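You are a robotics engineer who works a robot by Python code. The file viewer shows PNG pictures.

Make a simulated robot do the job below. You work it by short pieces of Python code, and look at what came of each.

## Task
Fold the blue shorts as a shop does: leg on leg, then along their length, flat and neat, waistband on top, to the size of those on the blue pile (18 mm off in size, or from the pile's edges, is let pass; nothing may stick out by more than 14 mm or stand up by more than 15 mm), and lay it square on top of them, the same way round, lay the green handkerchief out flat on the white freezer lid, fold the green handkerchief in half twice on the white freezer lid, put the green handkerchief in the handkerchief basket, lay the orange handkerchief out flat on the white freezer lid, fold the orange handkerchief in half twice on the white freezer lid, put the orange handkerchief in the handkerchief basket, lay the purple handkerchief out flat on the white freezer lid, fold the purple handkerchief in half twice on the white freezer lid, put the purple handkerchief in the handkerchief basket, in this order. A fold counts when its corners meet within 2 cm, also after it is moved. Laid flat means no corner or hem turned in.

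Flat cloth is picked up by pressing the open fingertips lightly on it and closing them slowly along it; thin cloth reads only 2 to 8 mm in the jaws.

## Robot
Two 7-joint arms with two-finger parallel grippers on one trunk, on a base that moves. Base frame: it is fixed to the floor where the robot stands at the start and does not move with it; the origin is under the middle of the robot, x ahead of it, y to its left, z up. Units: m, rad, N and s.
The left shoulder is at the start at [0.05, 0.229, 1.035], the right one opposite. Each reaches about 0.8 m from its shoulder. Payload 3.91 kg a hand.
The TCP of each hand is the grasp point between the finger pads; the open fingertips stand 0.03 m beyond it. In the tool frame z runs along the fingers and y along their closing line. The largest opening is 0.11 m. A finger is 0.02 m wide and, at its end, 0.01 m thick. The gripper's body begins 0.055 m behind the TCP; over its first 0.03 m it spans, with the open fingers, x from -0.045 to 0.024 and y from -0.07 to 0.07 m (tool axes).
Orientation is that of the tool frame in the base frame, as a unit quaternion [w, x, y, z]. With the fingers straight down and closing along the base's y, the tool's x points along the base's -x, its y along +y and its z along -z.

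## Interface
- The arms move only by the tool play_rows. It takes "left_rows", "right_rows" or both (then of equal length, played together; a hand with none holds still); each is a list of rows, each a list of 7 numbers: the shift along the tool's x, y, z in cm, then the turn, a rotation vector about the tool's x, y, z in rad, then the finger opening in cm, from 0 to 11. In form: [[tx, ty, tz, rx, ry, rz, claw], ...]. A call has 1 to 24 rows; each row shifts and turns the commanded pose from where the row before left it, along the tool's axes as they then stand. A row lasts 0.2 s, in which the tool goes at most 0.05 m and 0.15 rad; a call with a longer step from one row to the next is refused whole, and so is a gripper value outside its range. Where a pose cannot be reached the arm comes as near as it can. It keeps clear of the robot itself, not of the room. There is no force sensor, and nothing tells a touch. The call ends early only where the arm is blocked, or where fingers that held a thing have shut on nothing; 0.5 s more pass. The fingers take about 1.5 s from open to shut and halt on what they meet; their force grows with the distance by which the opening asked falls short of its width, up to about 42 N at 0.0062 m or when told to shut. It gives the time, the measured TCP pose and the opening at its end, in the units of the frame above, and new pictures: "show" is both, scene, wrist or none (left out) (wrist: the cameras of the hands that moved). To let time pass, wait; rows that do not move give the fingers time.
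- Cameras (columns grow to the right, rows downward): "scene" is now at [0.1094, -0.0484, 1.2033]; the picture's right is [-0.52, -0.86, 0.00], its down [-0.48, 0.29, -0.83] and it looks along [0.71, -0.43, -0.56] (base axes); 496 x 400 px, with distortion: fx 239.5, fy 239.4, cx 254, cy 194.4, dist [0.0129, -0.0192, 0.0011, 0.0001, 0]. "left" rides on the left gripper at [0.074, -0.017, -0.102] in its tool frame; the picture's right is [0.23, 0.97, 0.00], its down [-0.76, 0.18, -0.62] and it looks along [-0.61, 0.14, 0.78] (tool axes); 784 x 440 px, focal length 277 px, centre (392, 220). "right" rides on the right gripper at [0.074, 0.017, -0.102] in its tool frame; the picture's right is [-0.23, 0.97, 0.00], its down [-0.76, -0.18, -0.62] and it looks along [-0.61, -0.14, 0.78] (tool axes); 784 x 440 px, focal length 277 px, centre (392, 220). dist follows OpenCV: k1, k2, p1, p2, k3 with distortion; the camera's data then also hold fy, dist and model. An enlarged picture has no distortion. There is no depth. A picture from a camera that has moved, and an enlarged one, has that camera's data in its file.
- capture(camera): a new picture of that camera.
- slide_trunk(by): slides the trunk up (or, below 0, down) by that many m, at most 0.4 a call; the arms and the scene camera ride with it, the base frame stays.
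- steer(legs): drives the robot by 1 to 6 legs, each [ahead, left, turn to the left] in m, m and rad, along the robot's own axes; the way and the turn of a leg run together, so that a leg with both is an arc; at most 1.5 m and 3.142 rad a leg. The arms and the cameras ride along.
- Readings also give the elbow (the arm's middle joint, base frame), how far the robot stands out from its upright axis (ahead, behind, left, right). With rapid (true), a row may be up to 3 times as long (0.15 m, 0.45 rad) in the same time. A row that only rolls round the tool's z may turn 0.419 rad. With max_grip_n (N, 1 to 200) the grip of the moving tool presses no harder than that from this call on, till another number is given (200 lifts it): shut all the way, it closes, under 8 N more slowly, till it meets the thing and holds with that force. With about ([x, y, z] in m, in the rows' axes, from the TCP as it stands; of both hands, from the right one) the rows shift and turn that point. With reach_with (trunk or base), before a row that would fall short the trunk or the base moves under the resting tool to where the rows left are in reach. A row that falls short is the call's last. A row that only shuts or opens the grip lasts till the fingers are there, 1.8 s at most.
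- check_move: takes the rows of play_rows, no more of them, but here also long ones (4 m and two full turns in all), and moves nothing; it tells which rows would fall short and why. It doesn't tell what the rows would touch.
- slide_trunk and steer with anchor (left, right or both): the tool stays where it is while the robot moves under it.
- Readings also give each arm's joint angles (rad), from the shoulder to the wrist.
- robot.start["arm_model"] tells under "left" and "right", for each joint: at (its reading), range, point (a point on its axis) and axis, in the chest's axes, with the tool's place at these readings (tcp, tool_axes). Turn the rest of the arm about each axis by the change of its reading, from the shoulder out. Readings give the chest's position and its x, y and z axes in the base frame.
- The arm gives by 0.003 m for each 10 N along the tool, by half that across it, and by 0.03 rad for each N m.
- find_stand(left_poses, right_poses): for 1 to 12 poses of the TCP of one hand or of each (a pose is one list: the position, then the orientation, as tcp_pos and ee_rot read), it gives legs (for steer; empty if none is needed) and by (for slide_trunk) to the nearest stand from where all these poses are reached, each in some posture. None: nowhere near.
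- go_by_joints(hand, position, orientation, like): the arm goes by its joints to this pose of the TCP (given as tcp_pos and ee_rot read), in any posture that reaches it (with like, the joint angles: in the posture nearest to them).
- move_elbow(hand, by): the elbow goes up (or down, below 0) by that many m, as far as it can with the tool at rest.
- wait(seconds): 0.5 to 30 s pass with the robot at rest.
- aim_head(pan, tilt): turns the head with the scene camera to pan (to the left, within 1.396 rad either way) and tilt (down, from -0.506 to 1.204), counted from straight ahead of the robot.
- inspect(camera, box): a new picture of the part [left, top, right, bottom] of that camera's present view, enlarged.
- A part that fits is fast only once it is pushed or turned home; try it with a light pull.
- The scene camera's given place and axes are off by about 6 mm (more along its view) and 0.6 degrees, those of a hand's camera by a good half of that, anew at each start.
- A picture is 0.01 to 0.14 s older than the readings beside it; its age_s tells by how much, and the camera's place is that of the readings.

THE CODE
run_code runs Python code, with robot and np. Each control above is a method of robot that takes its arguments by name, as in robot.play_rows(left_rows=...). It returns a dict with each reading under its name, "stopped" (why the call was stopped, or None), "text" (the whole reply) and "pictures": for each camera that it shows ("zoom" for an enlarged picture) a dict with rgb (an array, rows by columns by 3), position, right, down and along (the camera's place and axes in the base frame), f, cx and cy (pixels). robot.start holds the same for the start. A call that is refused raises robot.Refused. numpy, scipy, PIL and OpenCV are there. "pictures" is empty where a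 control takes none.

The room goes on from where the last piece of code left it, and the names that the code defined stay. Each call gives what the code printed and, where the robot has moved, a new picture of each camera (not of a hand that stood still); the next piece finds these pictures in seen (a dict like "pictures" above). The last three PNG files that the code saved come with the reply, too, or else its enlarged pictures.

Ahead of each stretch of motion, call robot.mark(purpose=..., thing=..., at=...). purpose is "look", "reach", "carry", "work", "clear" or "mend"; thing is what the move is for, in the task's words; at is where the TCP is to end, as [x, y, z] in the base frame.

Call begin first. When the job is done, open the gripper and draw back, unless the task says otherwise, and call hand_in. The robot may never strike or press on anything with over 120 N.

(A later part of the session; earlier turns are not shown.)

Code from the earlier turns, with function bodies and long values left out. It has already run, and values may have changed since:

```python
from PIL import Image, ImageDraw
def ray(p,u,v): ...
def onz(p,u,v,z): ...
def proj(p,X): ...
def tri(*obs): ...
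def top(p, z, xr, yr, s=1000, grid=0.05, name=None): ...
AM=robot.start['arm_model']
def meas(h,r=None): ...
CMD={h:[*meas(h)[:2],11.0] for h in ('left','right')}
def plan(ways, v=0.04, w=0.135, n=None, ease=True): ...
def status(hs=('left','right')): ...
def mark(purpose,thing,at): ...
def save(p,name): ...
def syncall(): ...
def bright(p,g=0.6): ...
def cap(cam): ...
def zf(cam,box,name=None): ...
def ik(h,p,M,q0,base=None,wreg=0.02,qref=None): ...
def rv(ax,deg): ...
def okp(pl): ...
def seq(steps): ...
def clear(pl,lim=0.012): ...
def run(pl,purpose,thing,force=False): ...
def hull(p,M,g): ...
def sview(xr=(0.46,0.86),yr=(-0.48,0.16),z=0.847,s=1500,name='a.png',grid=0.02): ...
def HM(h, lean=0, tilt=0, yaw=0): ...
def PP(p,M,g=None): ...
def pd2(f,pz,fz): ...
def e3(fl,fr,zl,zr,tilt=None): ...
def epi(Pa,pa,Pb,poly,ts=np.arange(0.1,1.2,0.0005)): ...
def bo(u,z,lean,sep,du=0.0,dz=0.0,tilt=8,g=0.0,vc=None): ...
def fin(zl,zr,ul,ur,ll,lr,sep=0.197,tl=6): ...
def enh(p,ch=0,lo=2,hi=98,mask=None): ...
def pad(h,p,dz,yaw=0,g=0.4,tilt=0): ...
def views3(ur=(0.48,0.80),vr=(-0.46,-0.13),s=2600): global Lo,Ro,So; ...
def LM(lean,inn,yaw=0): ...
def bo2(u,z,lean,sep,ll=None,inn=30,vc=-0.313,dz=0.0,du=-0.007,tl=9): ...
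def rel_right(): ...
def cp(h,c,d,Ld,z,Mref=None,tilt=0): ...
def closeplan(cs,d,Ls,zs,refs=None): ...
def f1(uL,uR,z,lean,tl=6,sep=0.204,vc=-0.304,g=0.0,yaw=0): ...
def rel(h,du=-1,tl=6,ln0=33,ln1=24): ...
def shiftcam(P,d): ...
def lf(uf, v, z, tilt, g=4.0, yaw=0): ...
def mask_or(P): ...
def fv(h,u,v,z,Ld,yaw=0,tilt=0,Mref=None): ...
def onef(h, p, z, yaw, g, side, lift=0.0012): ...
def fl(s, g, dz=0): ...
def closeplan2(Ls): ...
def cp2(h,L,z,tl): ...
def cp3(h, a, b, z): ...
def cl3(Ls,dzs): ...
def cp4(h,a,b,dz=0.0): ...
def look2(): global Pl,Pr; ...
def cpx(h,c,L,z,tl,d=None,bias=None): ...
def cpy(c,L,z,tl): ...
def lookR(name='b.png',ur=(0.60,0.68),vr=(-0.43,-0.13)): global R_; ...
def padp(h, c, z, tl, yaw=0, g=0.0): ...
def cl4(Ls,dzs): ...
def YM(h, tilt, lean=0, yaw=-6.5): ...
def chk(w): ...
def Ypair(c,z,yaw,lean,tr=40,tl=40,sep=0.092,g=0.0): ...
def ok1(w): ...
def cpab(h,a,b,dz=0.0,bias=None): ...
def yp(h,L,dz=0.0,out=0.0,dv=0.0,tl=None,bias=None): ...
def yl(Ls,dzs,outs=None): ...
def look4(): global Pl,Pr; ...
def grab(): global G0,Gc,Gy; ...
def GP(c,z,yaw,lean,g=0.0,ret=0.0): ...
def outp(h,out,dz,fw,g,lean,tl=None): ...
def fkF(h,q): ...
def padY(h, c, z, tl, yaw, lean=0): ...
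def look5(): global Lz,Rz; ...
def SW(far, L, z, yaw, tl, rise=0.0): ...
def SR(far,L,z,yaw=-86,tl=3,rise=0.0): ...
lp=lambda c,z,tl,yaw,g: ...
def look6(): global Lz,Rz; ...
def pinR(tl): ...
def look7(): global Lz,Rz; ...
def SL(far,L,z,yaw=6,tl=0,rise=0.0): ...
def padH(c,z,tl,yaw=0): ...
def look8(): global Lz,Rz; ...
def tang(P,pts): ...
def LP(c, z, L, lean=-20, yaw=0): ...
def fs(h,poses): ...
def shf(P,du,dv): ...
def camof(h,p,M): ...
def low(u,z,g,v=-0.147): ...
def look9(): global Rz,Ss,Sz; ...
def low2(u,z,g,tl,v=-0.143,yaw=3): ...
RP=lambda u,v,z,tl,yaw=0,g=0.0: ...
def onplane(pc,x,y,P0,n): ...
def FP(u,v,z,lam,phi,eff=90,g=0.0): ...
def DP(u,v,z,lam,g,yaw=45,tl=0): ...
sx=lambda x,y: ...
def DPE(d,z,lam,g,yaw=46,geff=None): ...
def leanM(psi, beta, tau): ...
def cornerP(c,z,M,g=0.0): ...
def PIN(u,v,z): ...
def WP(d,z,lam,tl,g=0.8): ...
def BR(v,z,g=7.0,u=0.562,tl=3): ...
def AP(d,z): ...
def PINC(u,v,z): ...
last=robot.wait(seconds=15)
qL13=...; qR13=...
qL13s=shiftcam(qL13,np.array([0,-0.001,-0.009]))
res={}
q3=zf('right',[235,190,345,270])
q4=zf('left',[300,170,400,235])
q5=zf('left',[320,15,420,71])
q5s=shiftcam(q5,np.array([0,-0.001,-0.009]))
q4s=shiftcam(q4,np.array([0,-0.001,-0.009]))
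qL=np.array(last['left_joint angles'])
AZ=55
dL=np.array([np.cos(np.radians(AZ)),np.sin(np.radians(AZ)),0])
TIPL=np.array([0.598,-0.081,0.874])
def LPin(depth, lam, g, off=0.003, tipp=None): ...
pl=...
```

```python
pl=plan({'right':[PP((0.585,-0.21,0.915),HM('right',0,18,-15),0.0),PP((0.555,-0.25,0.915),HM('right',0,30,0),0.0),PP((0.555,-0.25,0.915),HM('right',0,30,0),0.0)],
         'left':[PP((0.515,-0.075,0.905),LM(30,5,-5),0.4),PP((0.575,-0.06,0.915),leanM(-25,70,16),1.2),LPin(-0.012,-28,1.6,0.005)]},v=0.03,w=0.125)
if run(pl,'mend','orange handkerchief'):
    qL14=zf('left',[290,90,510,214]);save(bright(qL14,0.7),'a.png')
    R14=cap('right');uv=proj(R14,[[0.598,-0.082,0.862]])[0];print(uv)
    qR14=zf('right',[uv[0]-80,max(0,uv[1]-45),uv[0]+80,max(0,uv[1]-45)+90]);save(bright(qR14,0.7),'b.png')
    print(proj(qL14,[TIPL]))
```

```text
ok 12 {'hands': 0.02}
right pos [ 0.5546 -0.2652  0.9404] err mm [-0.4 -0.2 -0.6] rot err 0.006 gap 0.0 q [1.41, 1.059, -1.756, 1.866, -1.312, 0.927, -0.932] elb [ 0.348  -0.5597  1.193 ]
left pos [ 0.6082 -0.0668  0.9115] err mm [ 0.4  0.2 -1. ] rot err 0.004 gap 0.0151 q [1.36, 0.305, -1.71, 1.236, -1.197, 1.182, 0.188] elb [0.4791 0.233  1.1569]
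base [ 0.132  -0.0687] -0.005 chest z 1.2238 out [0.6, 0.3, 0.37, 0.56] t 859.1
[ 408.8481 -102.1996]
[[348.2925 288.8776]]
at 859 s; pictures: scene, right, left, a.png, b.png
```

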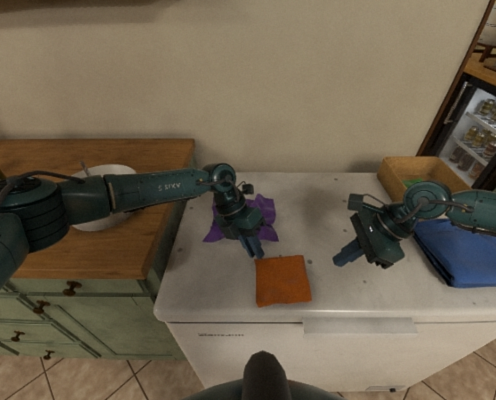

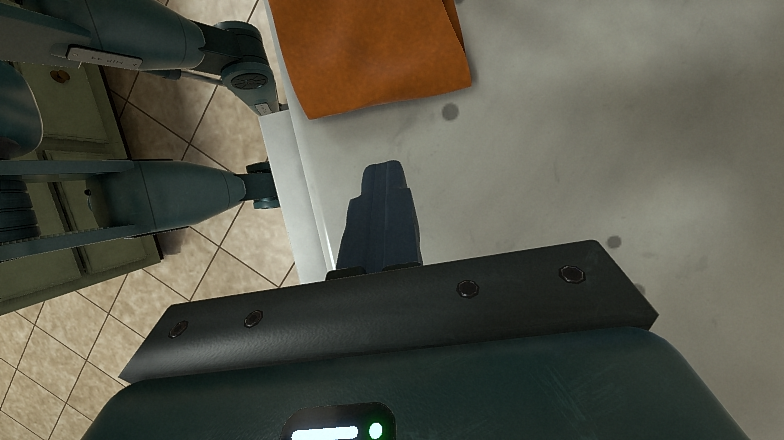

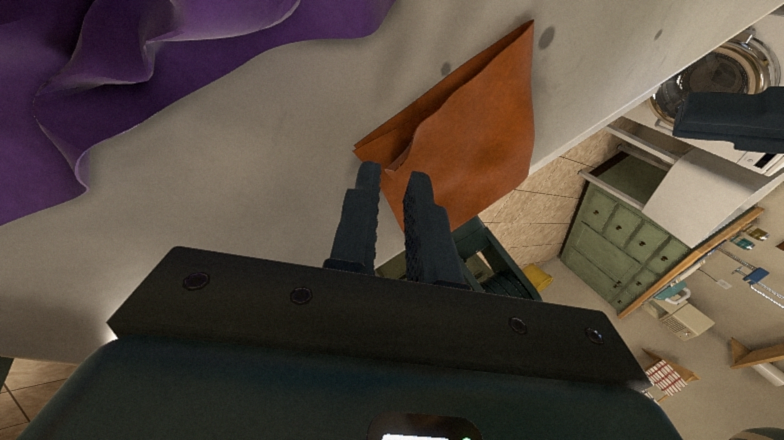

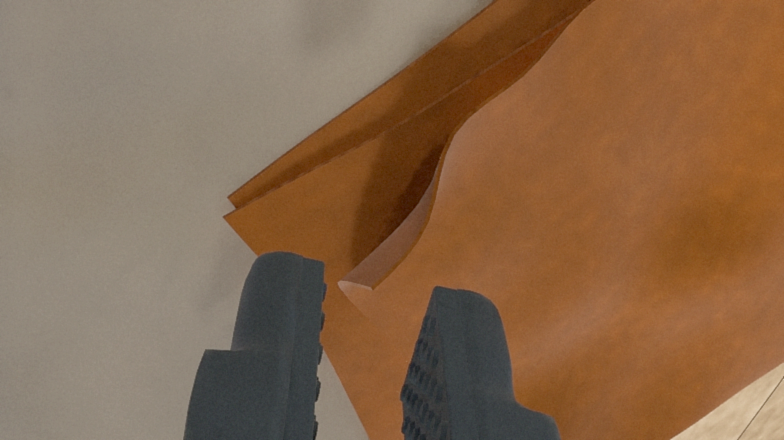

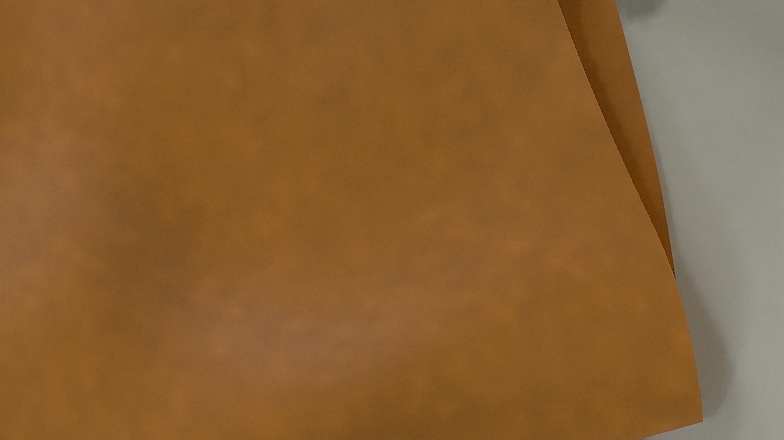

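```python
TIPL=np.array([0.597,-0.0825,0.874])
w1=LPin(0.0145,-32,1.6,0.0035)
pl=plan({'left':[LPin(0.002,-31,1.6,0.0045),w1]},v=0.006)
if run(pl,'mend','orange handkerchief'):
    qL15=zf('left',[290,100,510,224]);save(bright(qL15,0.7),'a.png')
```

```text
ok 5 {'hands': 0.13}
left pos [ 0.6003 -0.0789  0.8906] err mm [0.8 0.  1.1] rot err 0.003 gap 0.0148 q [1.295, 0.281, -1.695, 1.187, -1.173, 1.154, 0.141] elb [0.4754 0.2253 1.1392]
base [ 0.1321 -0.0687] -0.005 chest z 1.2238 out [0.6, 0.3, 0.36, 0.56] t 860.5
at 860 s; pictures: scene, left, a.png
```

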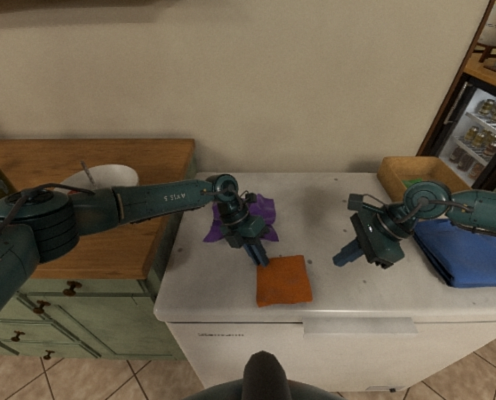

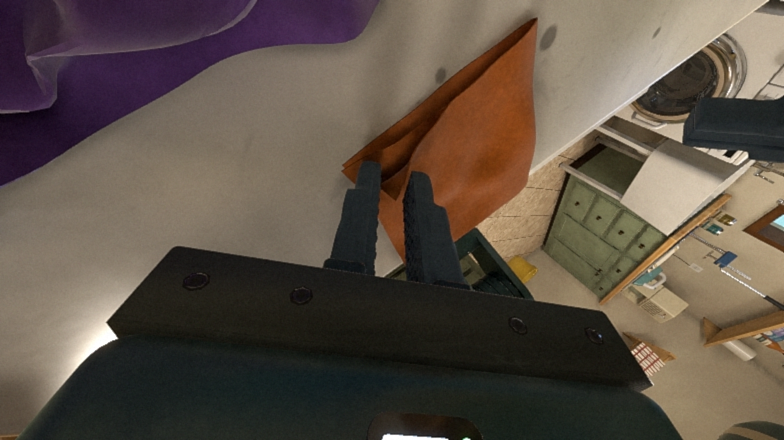

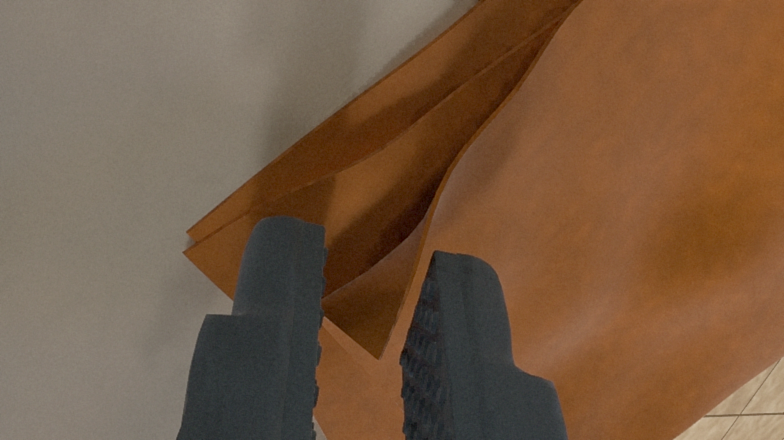

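```python
M=w1[1];yo=M[:,1]*np.sign(M[:,1]@dL)
pl={'left':[(w1[0]-yo*0.001*s,M,1.6*(1-s)) for s in (0.33,0.66,1.0)]+[(w1[0]-yo*0.001,M,0.0)]}
if run(pl,'mend','orange handkerchief'):
    JL=CMD['left'][0]+0.03*CMD['left'][1][:,2];print(JL)
    def LQ(d,z,lam,g=0.0): return PP((*(JL[:2]+d*dL[:2]),z),HM('left',lam,0,AZ),g)
    if last['left_finger_gap']>0.0008:
        pl=plan({'left':[LQ(-0.003,0.885,-40),LQ(-0.018,0.905,-50)]},v=0.009,w=0.06)
        run(pl,'mend','orange handkerchief')
    qL16=zf('left',[290,20,570,240]);save(bright(qL16,0.7),'a.png')
    p=zf('scene',[235,225,330,315]);save(bright(p,0.7),'b.png')
```

```text
ok 4 {'hands': 0.129}
left pos [ 0.5996 -0.0794  0.8889] err mm [ 0.6  0.2 -1.2] rot err 0.004 gap 0.0017 q [1.292, 0.281, -1.695, 1.189, -1.175, 1.15, 0.141] elb [0.4753 0.2253 1.1371]
base [ 0.132  -0.0687] -0.005 chest z 1.2237 out [0.59, 0.3, 0.36, 0.56] t 862.2
[ 0.5899 -0.0926  0.8646]
ok 6 {'hands': 0.127}
left pos [ 0.5935 -0.0885  0.9242] err mm [ 0.7  0.1 -0.1] rot err 0.006 gap 0.0014 q [1.206, 0.309, -1.534, 1.114, -0.949, 1.258, -0.031] elb [0.4658 0.2339 1.117 ]
base [ 0.132  -0.0687] -0.005 chest z 1.2237 out [0.6, 0.3, 0.37, 0.56] t 863.9
at 864 s; pictures: scene, left, a.png, b.png
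```

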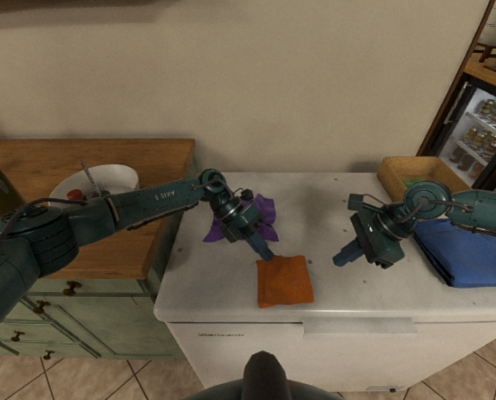

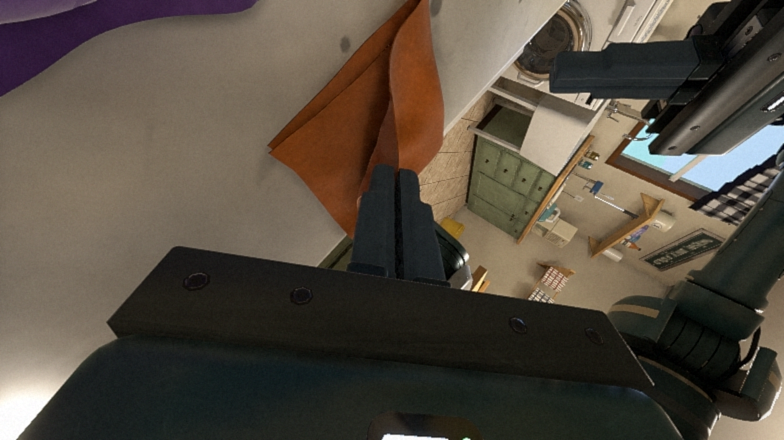

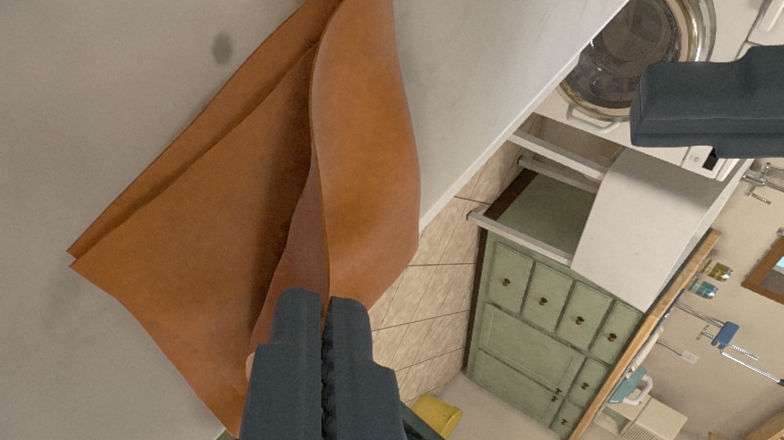

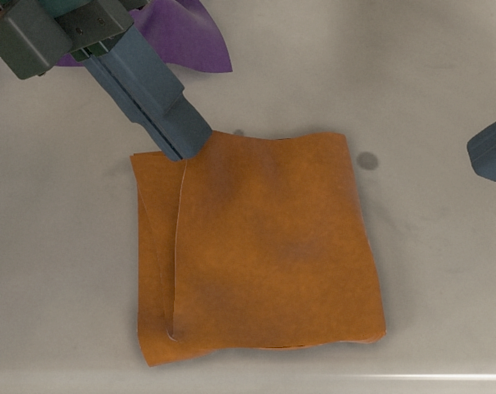

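```python
pp,M,g=meas('left');print(M)
def edge_y(q_,pts,z0=0.0155):
    pp,M,g=meas('left')
    for a in pts:
        o,d=ray(q_,*a);o=M.T@(o-pp);d=M.T@d
        t=((o[2]-z0)-o[0])/(d[0]-d[2]);print(a,np.round((o+t*d)*100,2))
edge_y(qL16,[(328,296),(327,250),(322,200),(315,150),(311,100)])
```

```text
[[ 0.8216 -0.3677 -0.4357]
 [-0.5701 -0.5256 -0.6315]
 [ 0.0032  0.7672 -0.6414]]
(328, 296) [1.1  0.08 2.65]
(327, 250) [ 1.93 -0.14  3.48]
(322, 200) [ 2.84 -0.48  4.39]
(315, 150) [ 3.76 -0.88  5.31]
(311, 100) [ 4.7  -1.21  6.25]
at 864 s; pictures: none, as the robot has not moved
```

```python
pl=plan({'left':[LQ(-0.036,0.916,-68)]},v=0.008,w=0.07)
if run(pl,'mend','orange handkerchief'):
    qL17=zf('left',[250,20,530,240]);save(bright(qL17,0.7),'a.png')
    p=zf('scene',[235,225,330,315]);save(bright(p,0.7),'b.png')
```

```text
ok 5 {'hands': 0.129}
left pos [ 0.586  -0.099   0.9265] err mm [ 0.8  0.3 -0.7] rot err 0.003 gap 0.0012 q [1.077, 0.25, -1.41, 0.93, -0.763, 1.396, -0.211] elb [0.4542 0.2157 1.0819]
base [ 0.132  -0.0687] -0.005 chest z 1.2237 out [0.6, 0.3, 0.36, 0.56] t 865.3
at 865 s; pictures: scene, left, a.png, b.png
```

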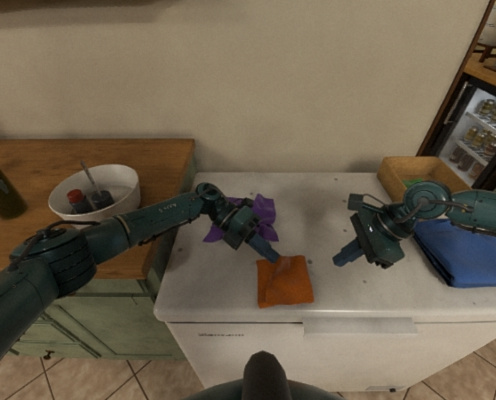

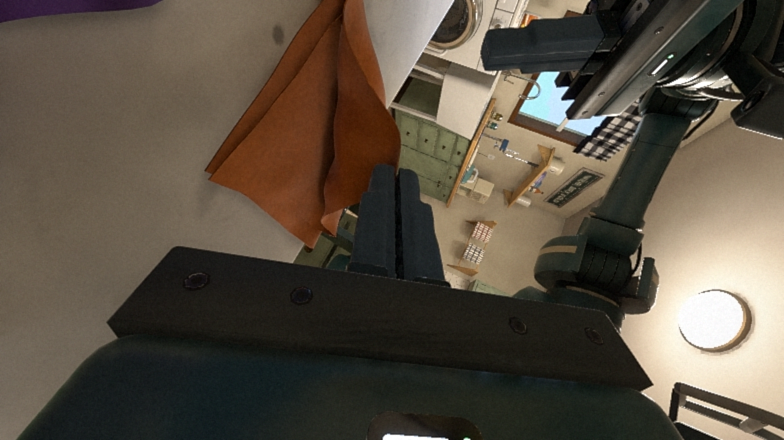

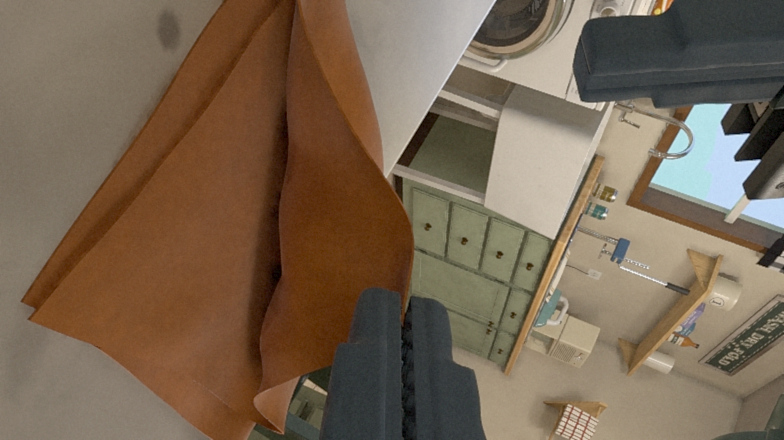

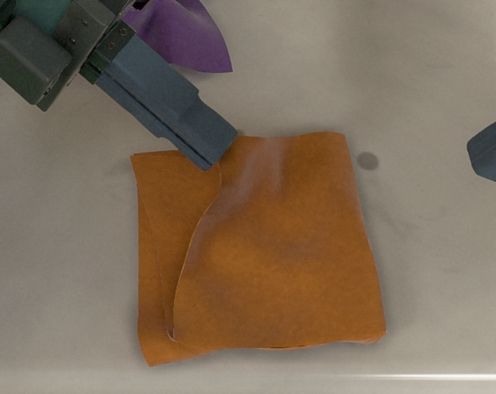

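```python
edge_y(qL17,[(409,296),(414,250),(410,215),(385,180),(350,125),(320,65)])
```

```text
(409, 296) [1.11 0.12 2.66]
(414, 250) [1.97 0.06 3.52]
(410, 215) [ 2.61 -0.2   4.16]
(385, 180) [ 3.15 -0.99  4.7 ]
(350, 125) [ 4.03 -2.13  5.58]
(320, 65) [ 5.02 -3.16  6.57]
at 865 s; pictures: none, as the robot has not moved
```

```python
pl=plan({'left':[LQ(-0.043,0.928,-78)]},v=0.006,w=0.06)
if run(pl,'mend','orange handkerchief'):
    qL18=zf('left',[250,20,530,240]);save(bright(qL18,0.7),'a.png')
    p=zf('scene',[235,225,330,315]);save(bright(p,0.7),'b.png')
```

```text
ok 3 {'hands': 0.133, 'left-purple': 0.002}
NOT RUN
at 865 s; pictures: scene
```

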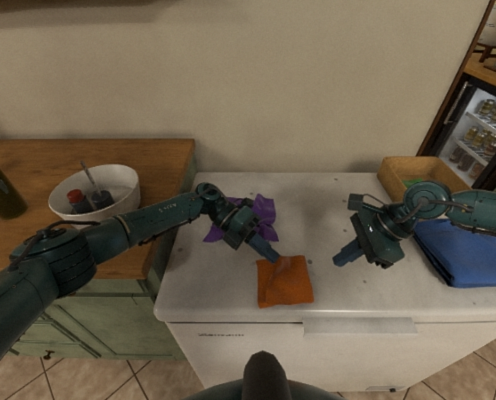

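```python
pl=plan({'left':[LQ(-0.045,0.929,-75)]},v=0.006,w=0.06)
if run(pl,'mend','orange handkerchief'):
    qL18=zf('left',[250,20,530,240]);save(bright(qL18,0.7),'a.png')
    p=zf('scene',[235,225,330,315]);save(bright(p,0.7),'b.png')
```

```text
ok 3 {'hands': 0.13, 'left-purple': 0.01}
left pos [ 0.5813 -0.1055  0.9362] err mm [ 0.6  0.2 -0.6] rot err 0.004 gap 0.0012 q [1.04, 0.227, -1.365, 0.888, -0.695, 1.445, -0.243] elb [0.4502 0.2091 1.0721]
base [ 0.132  -0.0687] -0.005 chest z 1.2237 out [0.6, 0.3, 0.35, 0.56] t 866.4
at 866 s; pictures: scene, left, a.png, b.png
```

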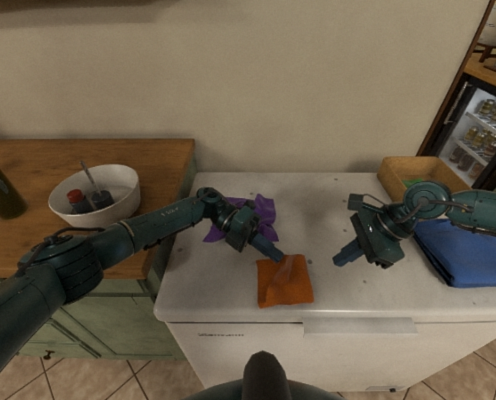

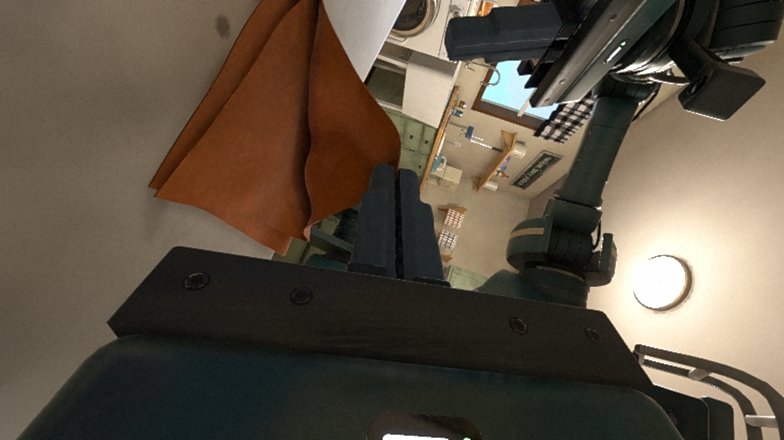

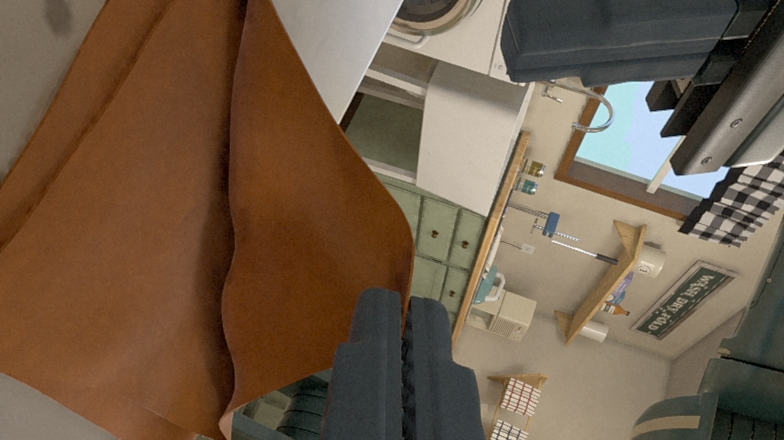

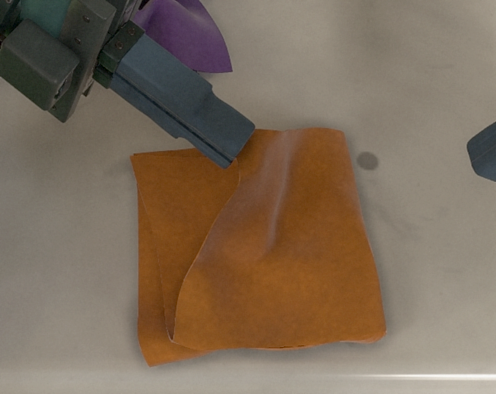

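```python
wrel=LQ(0.008,0.8735,-42)
pl=seq([({'left':[LQ(-0.032,0.914,-66),LQ(-0.012,0.897,-54),LQ(0.002,0.882,-46),wrel]},dict(v=0.011,w=0.08)),
        ({'left':[(wrel[0],wrel[1],1.0)]},dict(raw=True)),
        ({'left':[LQ(0.024,0.879,-38,1.2),LQ(0.03,0.90,-22,1.6)]},dict(v=0.010,w=0.08))])
if run(pl,'mend','orange handkerchief'):
    qL19=zf('left',[290,70,570,228]);save(bright(qL19,0.7),'a.png')
    pS19=zf('scene',[238,235,321,302]);Image.fromarray(bright(pS19,0.7)['rgb']).resize((992,800),Image.LANCZOS).save('b.png');print(pS19['rgb'].shape)
```

```text
ok 15 {'hands': 0.126, 'left-purple': 0.006}
left pos [ 0.6138 -0.0581  0.9268] err mm [ 0.2  0.8 -1. ] rot err 0.007 gap 0.0162 q [1.445, 0.311, -1.766, 1.299, -1.25, 1.183, 0.284] elb [0.4828 0.2343 1.1799]
base [ 0.132  -0.0687] -0.005 chest z 1.2219 out [0.6, 0.3, 0.37, 0.56] t 870.2
(394, 496, 3)
at 870 s; pictures: scene, left, a.png, b.png
```

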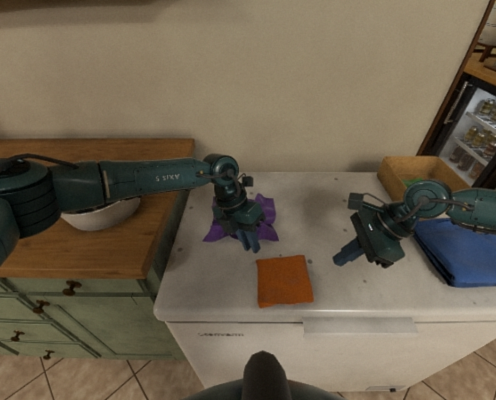

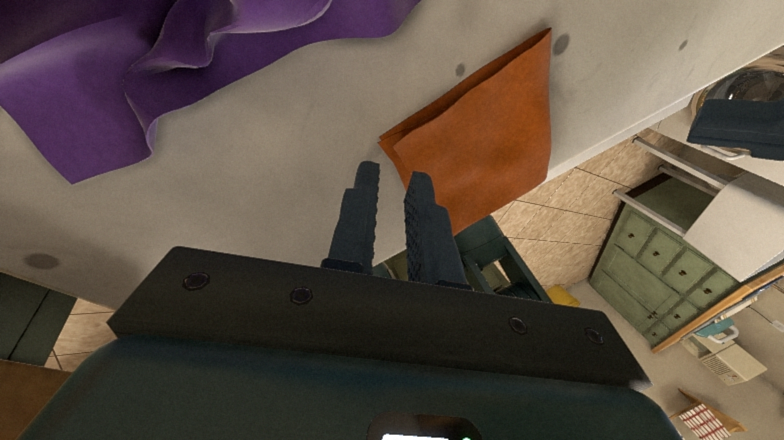

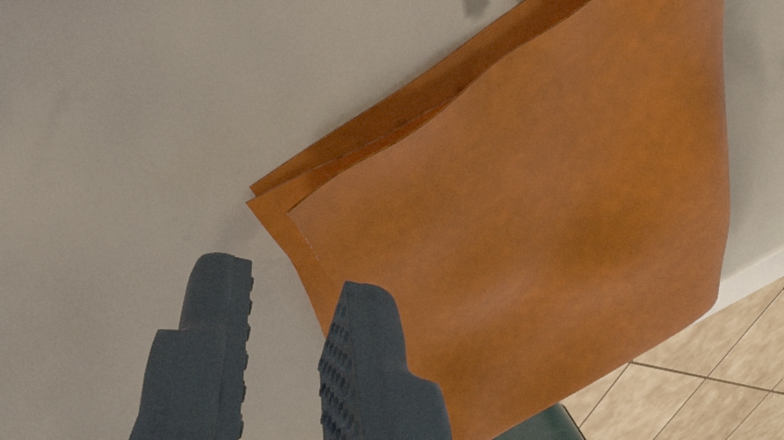

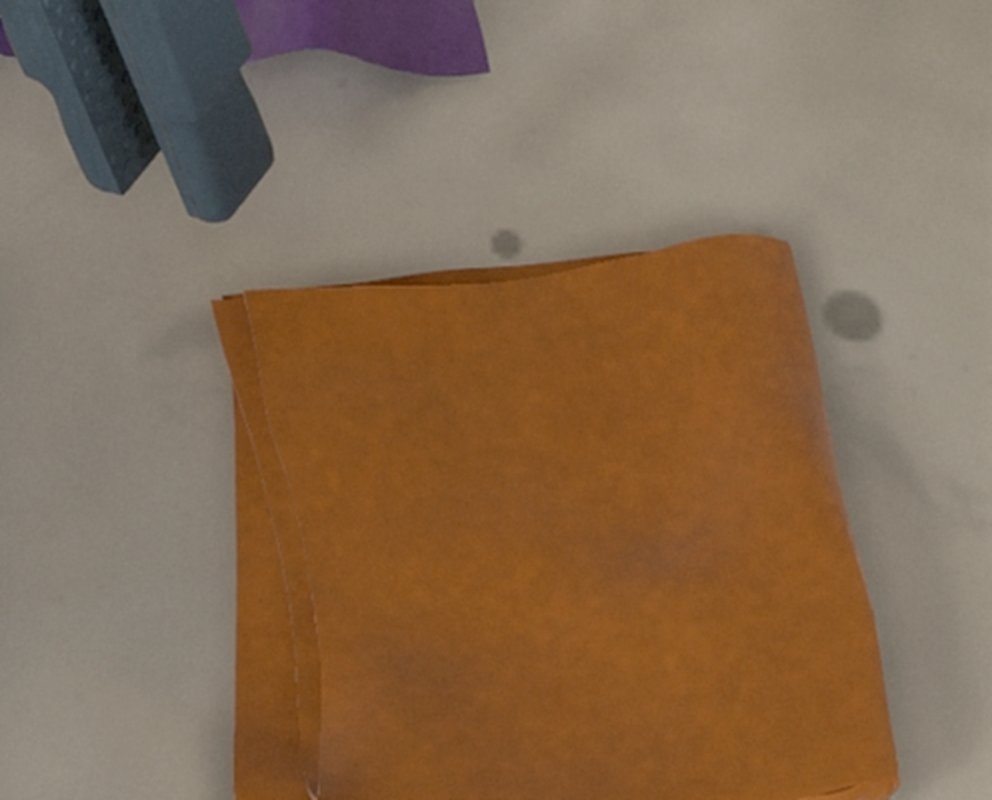

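```python
qs=shiftcam(qL19,np.array([0,-0.001,-0.009]));res={}
for nm,a,b in [('FL',(244,292),(286,212)),('cB',(212,301),(246,202)),('cA',(222,297),(249,187))]:
    res[nm],e=tri((pS19,a[0]/2,a[1]*394/800),(qs,*b));print(nm,res[nm],e)
print(np.linalg.norm(res['FL']-res['cB']),np.linalg.norm(res['FL']-res['cA']))
p=sview((0.46,0.68),(-0.26,-0.03),z=0.85,s=4000,name='a.png')
```

```text
FL [ 0.6017 -0.0818  0.8517] [0.0003, 0.0003]
cB [ 0.6044 -0.075   0.8442] [0.0003, 0.0003]
cA [ 0.6065 -0.0773  0.8425] [0.0004, 0.0004]
0.01050830550675331 0.011333086928940592
at 870 s; pictures: a.png
```

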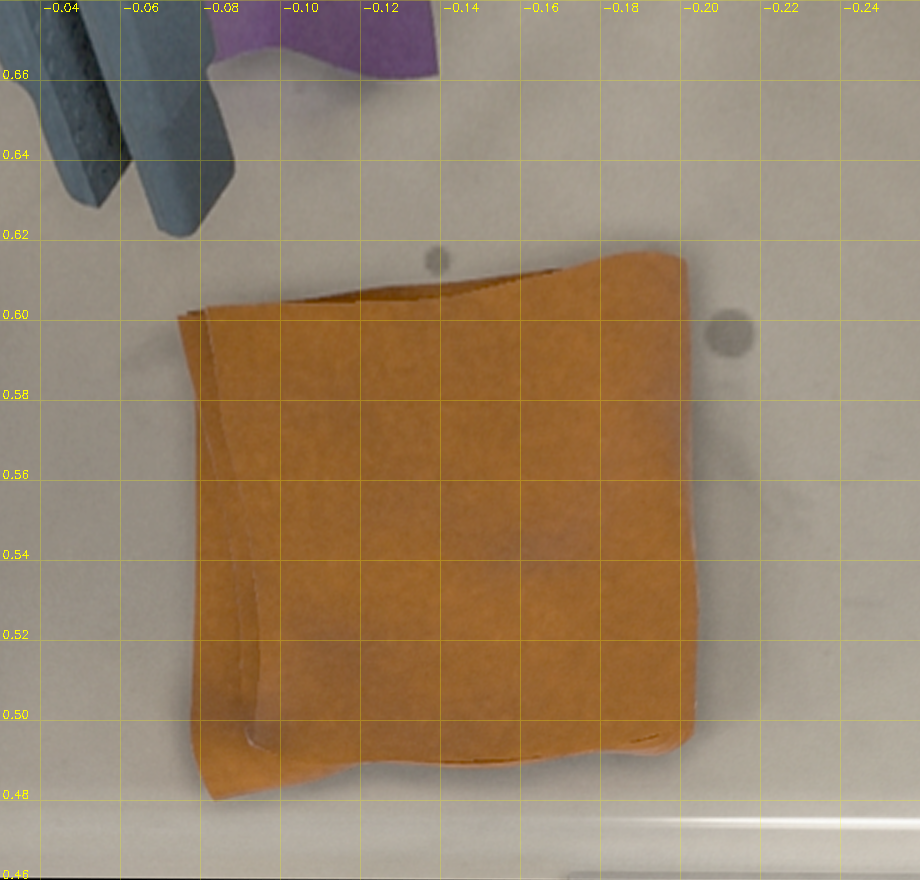

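```python
q0=np.array(last['right_joint angles']);print(q0)
seeds=[q0,np.array([1.26,-0.38,-2.42,1.52,-2.84,1.7,0.85]),np.array([0.8,0.5,-1.5,2.0,-2.8,1.5,1.0]),np.array([0.6,0.3,-1.2,2.1,2.5,1.5,1.0]),np.array([0.5,0.2,-1.0,2.0,-0.3,-1.5,-1.5])]
for bv in (-0.29,-0.25,-0.21,-0.17):
  for tl in (62,70):
    best=None
    for sd in seeds:
        w=low2(0.45,0.815,4,tl,-0.136);qq,e1,e2_,el=ik('right',w[0],w[1],sd,base=(0.068,bv,0,1.222),wreg=0.004)
        lo,hi=np.array(AM['right']['range']).T;m=min((qq-lo).min(),(hi-qq).min())
        print(bv,tl,round(e1*1000,1),round(m,2),np.round(qq,2),np.round(el,2)) if sd is seeds[0] or sd is seeds[2] else None
```

```text
[ 1.449  1.056 -1.798  1.866 -1.293  0.915 -0.935]
-0.29 62 5.9 0.02 [ 1.17 -0.38 -2.24  1.44 -2.84  1.63  0.66] [ 0.37 -0.39  1.1 ]
-0.29 62 5.9 0.02 [ 1.17 -0.38 -2.24  1.44 -2.84  1.63  0.66] [ 0.37 -0.39  1.1 ]
-0.29 70 19.8 0.02 [ 1.2  -0.38 -2.28  1.48 -2.84  1.66  0.71] [ 0.38 -0.39  1.11]
-0.29 70 19.8 0.02 [ 1.2  -0.38 -2.28  1.48 -2.84  1.66  0.71] [ 0.38 -0.39  1.11]
-0.25 62 0.0 0.02 [ 1.22 -0.34 -2.32  1.55 -2.84  1.67  0.76] [ 0.38 -0.36  1.11]
-0.25 62 0.0 0.02 [ 1.22 -0.34 -2.32  1.55 -2.84  1.67  0.76] [ 0.38 -0.36  1.11]
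-0.25 70 8.2 0.02 [ 1.23 -0.38 -2.39  1.55 -2.84  1.73  0.83] [ 0.38 -0.35  1.11]
-0.25 70 8.2 0.02 [ 1.23 -0.38 -2.39  1.55 -2.84  1.73  0.83] [ 0.38 -0.35  1.11]
-0.21 62 0.0 0.02 [ 1.28 -0.27 -2.38  1.69 -2.84  1.7   0.85] [ 0.4  -0.34  1.12]
-0.21 62 0.0 0.02 [ 1.28 -0.27 -2.38  1.69 -2.84  1.7   0.85] [ 0.4  -0.34  1.12]
-0.21 70 0.0 0.02 [ 1.27 -0.38 -2.51  1.63 -2.84  1.78  0.97] [ 0.38 -0.31  1.12]
-0.21 70 0.0 0.02 [ 1.27 -0.38 -2.51  1.63 -2.84  1.78  0.97] [ 0.38 -0.31  1.12]
-0.17 62 0.0 0.02 [ 1.34 -0.22 -2.45  1.81 -2.84  1.7   0.95] [ 0.41 -0.32  1.14]
-0.17 62 0.0 0.02 [ 1.34 -0.22 -2.45  1.81 -2.84  1.7   0.95] [ 0.41 -0.32  1.14]
-0.17 70 10.3 0.02 [-0.57 -0.38 -0.47  1.67 -2.19 -0.32 -2.98] [-0.02 -0.28  0.97]
-0.17 70 2.1 0.02 [ 1.31 -0.32 -2.55  1.74 -2.84  1.81  1.04] [ 0.39 -0.29  1.13]
at 870 s; pictures: none, as the robot has not moved
```

```python
mark('reach','orange handkerchief',CMD['right'][0])
last=robot.steer(legs=[[-0.068,-0.142,0]],anchor='both');print(last['stopped']);status();syncall()
print(last['text'][:300])
```

```text
None
left pos [ 0.6158 -0.0605  0.9269] err mm [ 2.2 -1.7 -0.9] rot err 0.004 gap 0.0162 q [1.421, 0.464, -1.71, 1.011, -1.18, 1.36, -0.136] elb [0.4005 0.1366 1.1759]
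right pos [ 0.5565 -0.2668  0.9405] err mm [ 1.5 -1.8 -0.5] rot err 0.008 gap 0.0 q [1.431, 0.576, -1.744, 1.552, -1.333, 0.901, -0.73] elb [ 0.3812 -0.5945  1.181 ]
base [ 0.0662 -0.2108] -0.005 chest z 1.2222 out [0.67, 0.3, 0.42, 0.45] t 873.9
clock: 873.9
left_tcp_pos: [0.5614, -0.2602, 0.9269]
left_ee_rot: [0.171, 0.874, -0.446, -0.087]
left_finger_gap: 0.0162
left_joint angles: [1.421, 0.464, -1.71, 1.011, -1.18, 1.36, -0.136]
left_elbow: [0.4231, -0.0031, 1.1759]
right_tcp_pos: [0.4374, -0.4354, 0.9405]
right_ee_rot: [-0.15, 0.79, 0.5
at 874 s; pictures: scene
```

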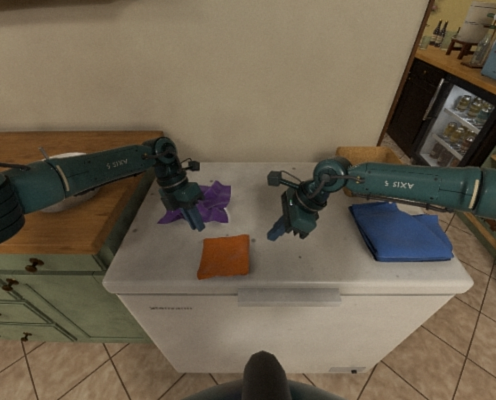

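```python
VP=-0.137
pl=plan({'right':[PP((0.50,-0.235,0.925),HM('right',25,14,2),3.0),low2(0.455,0.885,5.5,52,-0.17),low2(0.452,0.845,6,66,VP+0.002),low2(0.462,0.816,6,70,VP)],
         'left':[PP((0.595,-0.085,0.905),leanM(-20,50,16),2.8),LP((0.582,-0.12),0.895,0.05,-10,-4),LP((0.577,-0.14),0.88,0.06,-10,0),LP((0.577,-0.14),0.868,0.06,-10,0)]},v=0.028,w=0.11)
print(okp(pl),clear(pl),len(pl['left']))
```

```text
ok {'hands': 0.066} 13
at 874 s; pictures: scene
```

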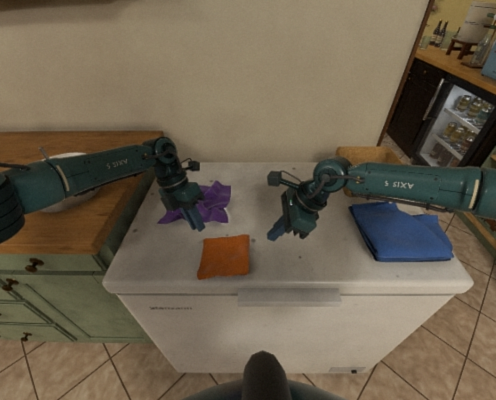

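```python
if run(pl,'reach','orange handkerchief'):
    qR20=zf('right',[250,20,600,300]);save(bright(qR20,0.7),'a.png')
    L20=cap('left');top(bright(L20,0.7),0.857,(0.45,0.66),(-0.25,-0.03),s=4000,grid=0.02,name='b.png')
```

```text
ok 13 {'hands': 0.066}
right pos [ 0.4443 -0.1384  0.8544] err mm [ 0.2  0.1 -0.1] rot err 0.002 gap 0.0603 q [1.302, -0.349, -2.471, 1.634, -2.859, 1.747, 0.93] elb [ 0.3876 -0.3243  1.1301]
left pos [ 0.573  -0.1401  0.899 ] err mm [-0.3 -0.1 -0.1] rot err 0.004 gap 0.0502 q [1.491, 0.248, -1.906, 1.168, -1.36, 1.319, 0.881] elb [0.4215 0.073  1.1899]
base [ 0.0662 -0.2108] -0.005 chest z 1.2213 out [0.63, 0.3, 0.36, 0.3] t 877.0
at 877 s; pictures: scene, right, left, a.png, b.png
```

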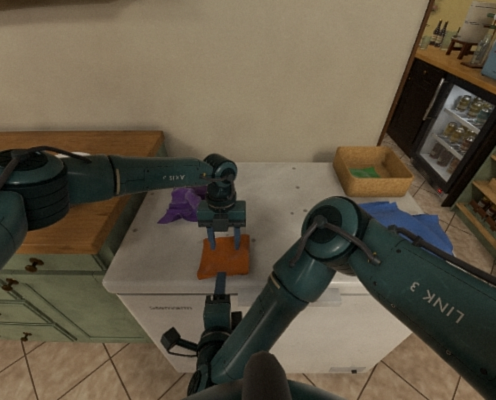

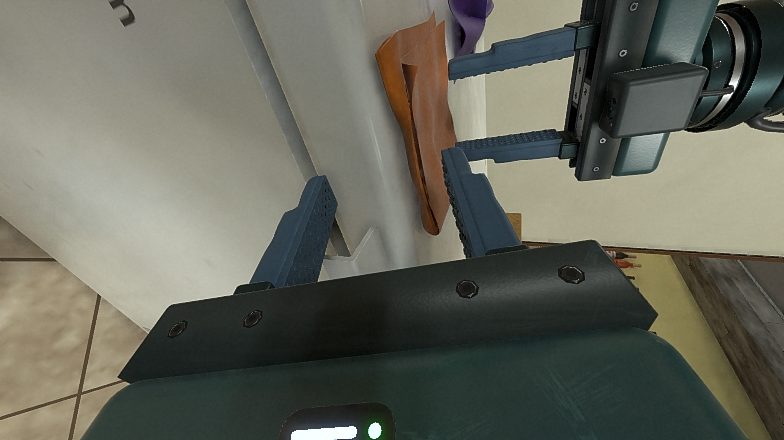

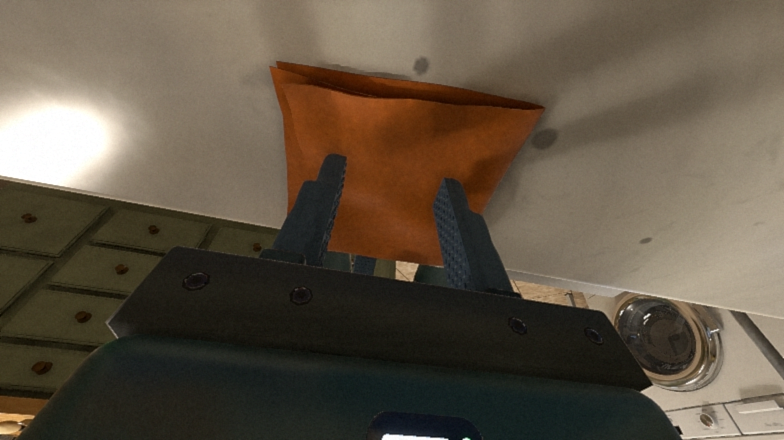

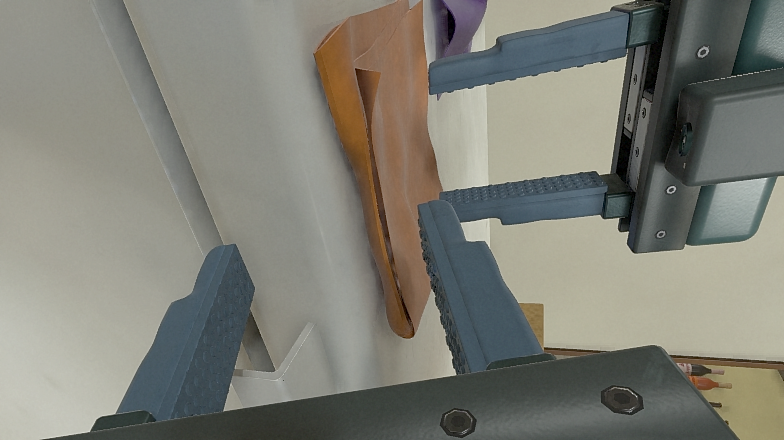

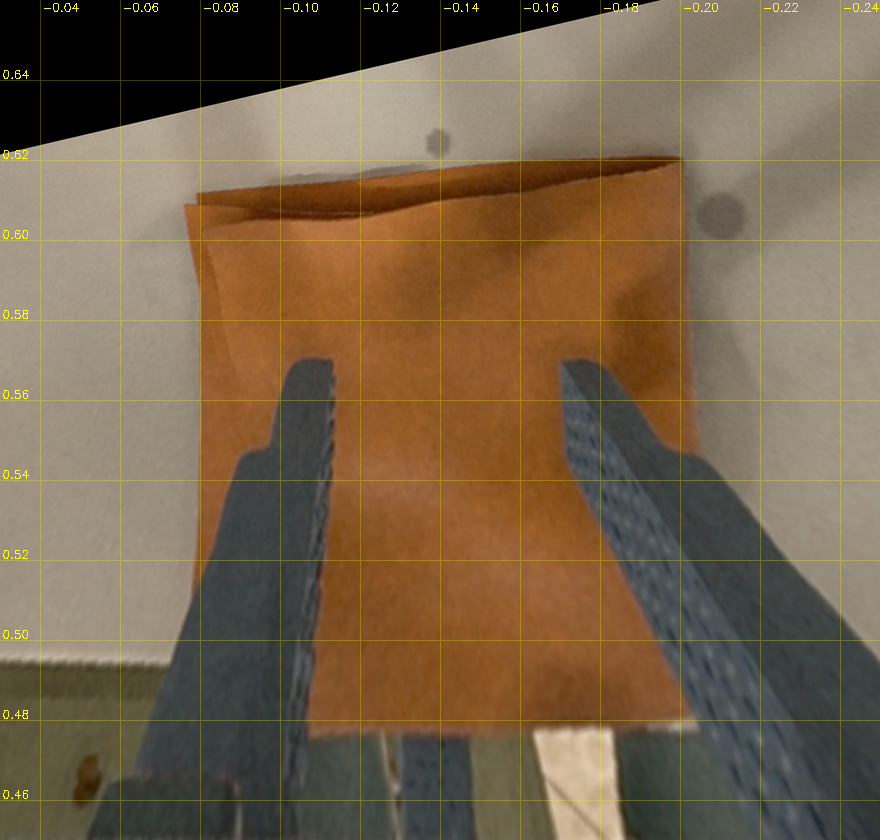

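```python
pl=seq([({'left':[LP((0.570,-0.142),0.861,0.06,-10),LP((0.569,-0.142),0.854,0.06,-10)]},dict(v=0.005)),
        ({'left':[LP((0.521,-0.142),0.854,0.06,-10)]},dict(v=0.006))])
if run(pl,'carry','orange handkerchief'):
    qR21=zf('right',[250,20,600,300]);save(bright(qR21,0.7),'a.png')
    p=zf('scene',[185,235,268,302]);save(bright(p,0.7),'b.png')
```

```text
ok 13 {'hands': 0.043}
left pos [ 0.5176 -0.1423  0.8867] err mm [ 0.2 -0.3  1.6] rot err 0.005 gap 0.0502 q [1.496, 0.332, -1.943, 1.443, -1.429, 1.246, 1.075] elb [0.4155 0.0996 1.1921]
base [ 0.0662 -0.2108] -0.005 chest z 1.2213 out [0.57, 0.3, 0.38, 0.3] t 880.0
at 880 s; pictures: scene, left, a.png, b.png
```

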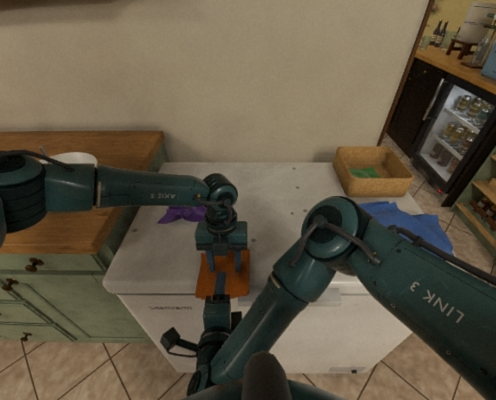

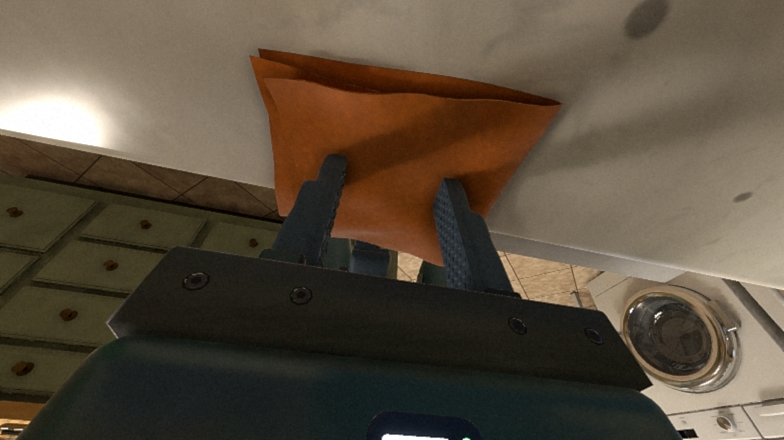

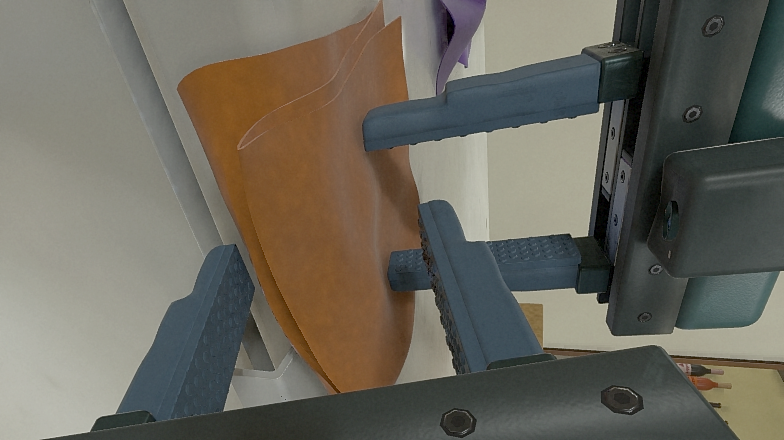

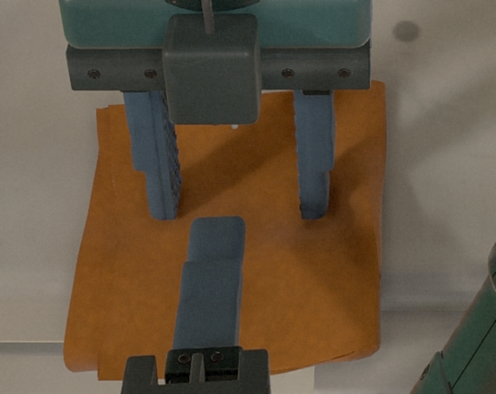

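```python
pS21=p
print('botend',tri((qR21,179,90),(pS21,66,369)),'topend',tri((qR21,239,148),(pS21,98,379)))
def onv(q_,a,v):
    o,d=ray(q_,*a);return o+d*(v-o[1])/d[1]
for a in [(215,175),(232,215),(248,255),(265,295),(290,345)]:
    print(a,[np.round(onv(qR21,a,v)[[0,2]],4) for v in (-0.12,-0.137,-0.15)])
for a in [(243,200),(255,240),(275,285),(300,330)]:
    print('top',a,[np.round(onv(qR21,a,v)[[0,2]],4) for v in (-0.12,-0.137,-0.15)])
print([onz(pS21,*a,0.835) for a in [(280,372),(378,352)]])
```

```text
botend (array([ 0.4462, -0.0781,  0.8298]), [0.0001, 0.0001]) topend (array([ 0.436 , -0.0927,  0.8465]), [0.0025, 0.0025])
(215, 175) [array([0.5129, 0.7753]), array([0.567 , 0.7302]), array([0.6084, 0.6958])]
(232, 215) [array([0.4679, 0.8134]), array([0.5068, 0.7813]), array([0.5366, 0.7567])]
(248, 255) [array([0.4404, 0.8365]), array([0.4701, 0.812 ]), array([0.4927, 0.7934])]
(265, 295) [array([0.4218, 0.8523]), array([0.4452, 0.8332]), array([0.4631, 0.8186])]
(290, 345) [array([0.4057, 0.8668]), array([0.4237, 0.8527]), array([0.4374, 0.8418])]
top (243, 200) [array([0.4807, 0.8102]), array([0.524 , 0.7769]), array([0.5571, 0.7515])]
top (255, 240) [array([0.4491, 0.8337]), array([0.4818, 0.8084]), array([0.5067, 0.789 ])]
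top (275, 285) [array([0.426 , 0.8528]), array([0.4508, 0.8339]), array([0.4698, 0.8194])]
top (300, 330) [array([0.4103, 0.8669]), array([0.4298, 0.8527]), array([0.4448, 0.8419])]
[array([ 0.4421, -0.163 ,  0.835 ]), array([ 0.4499, -0.2012,  0.835 ])]
at 880 s; pictures: none, as the robot has not moved
```

```python
pl=plan({'right':[low2(0.470,0.819,5.6,70,VP),low2(0.470,0.834,4.6,70,VP+0.001),low2(0.4715,0.845,3.6,69,VP+0.004),low2(0.475,0.851,2.8,68,VP-0.001)]},v=0.005)
if run(pl,'reach','orange handkerchief',force=True):
    qR22=zf('right',[250,20,600,300]);save(bright(qR22,0.7),'a.png')
    p=zf('scene',[185,235,268,302]);save(bright(p,0.7),'b.png')
```

```text
ok 7 {'hands': 0.036}
right pos [ 0.4524 -0.1398  0.8752] err mm [-0.1 -0.3 -0. ] rot err 0.004 gap 0.0284 q [1.374, -0.312, -2.414, 1.702, -2.824, 1.726, 0.902] elb [ 0.3974 -0.3337  1.15  ]
base [ 0.0662 -0.2108] -0.005 chest z 1.2213 out [0.57, 0.3, 0.38, 0.3] t 882.1
at 882 s; pictures: scene, right, a.png, b.png
```

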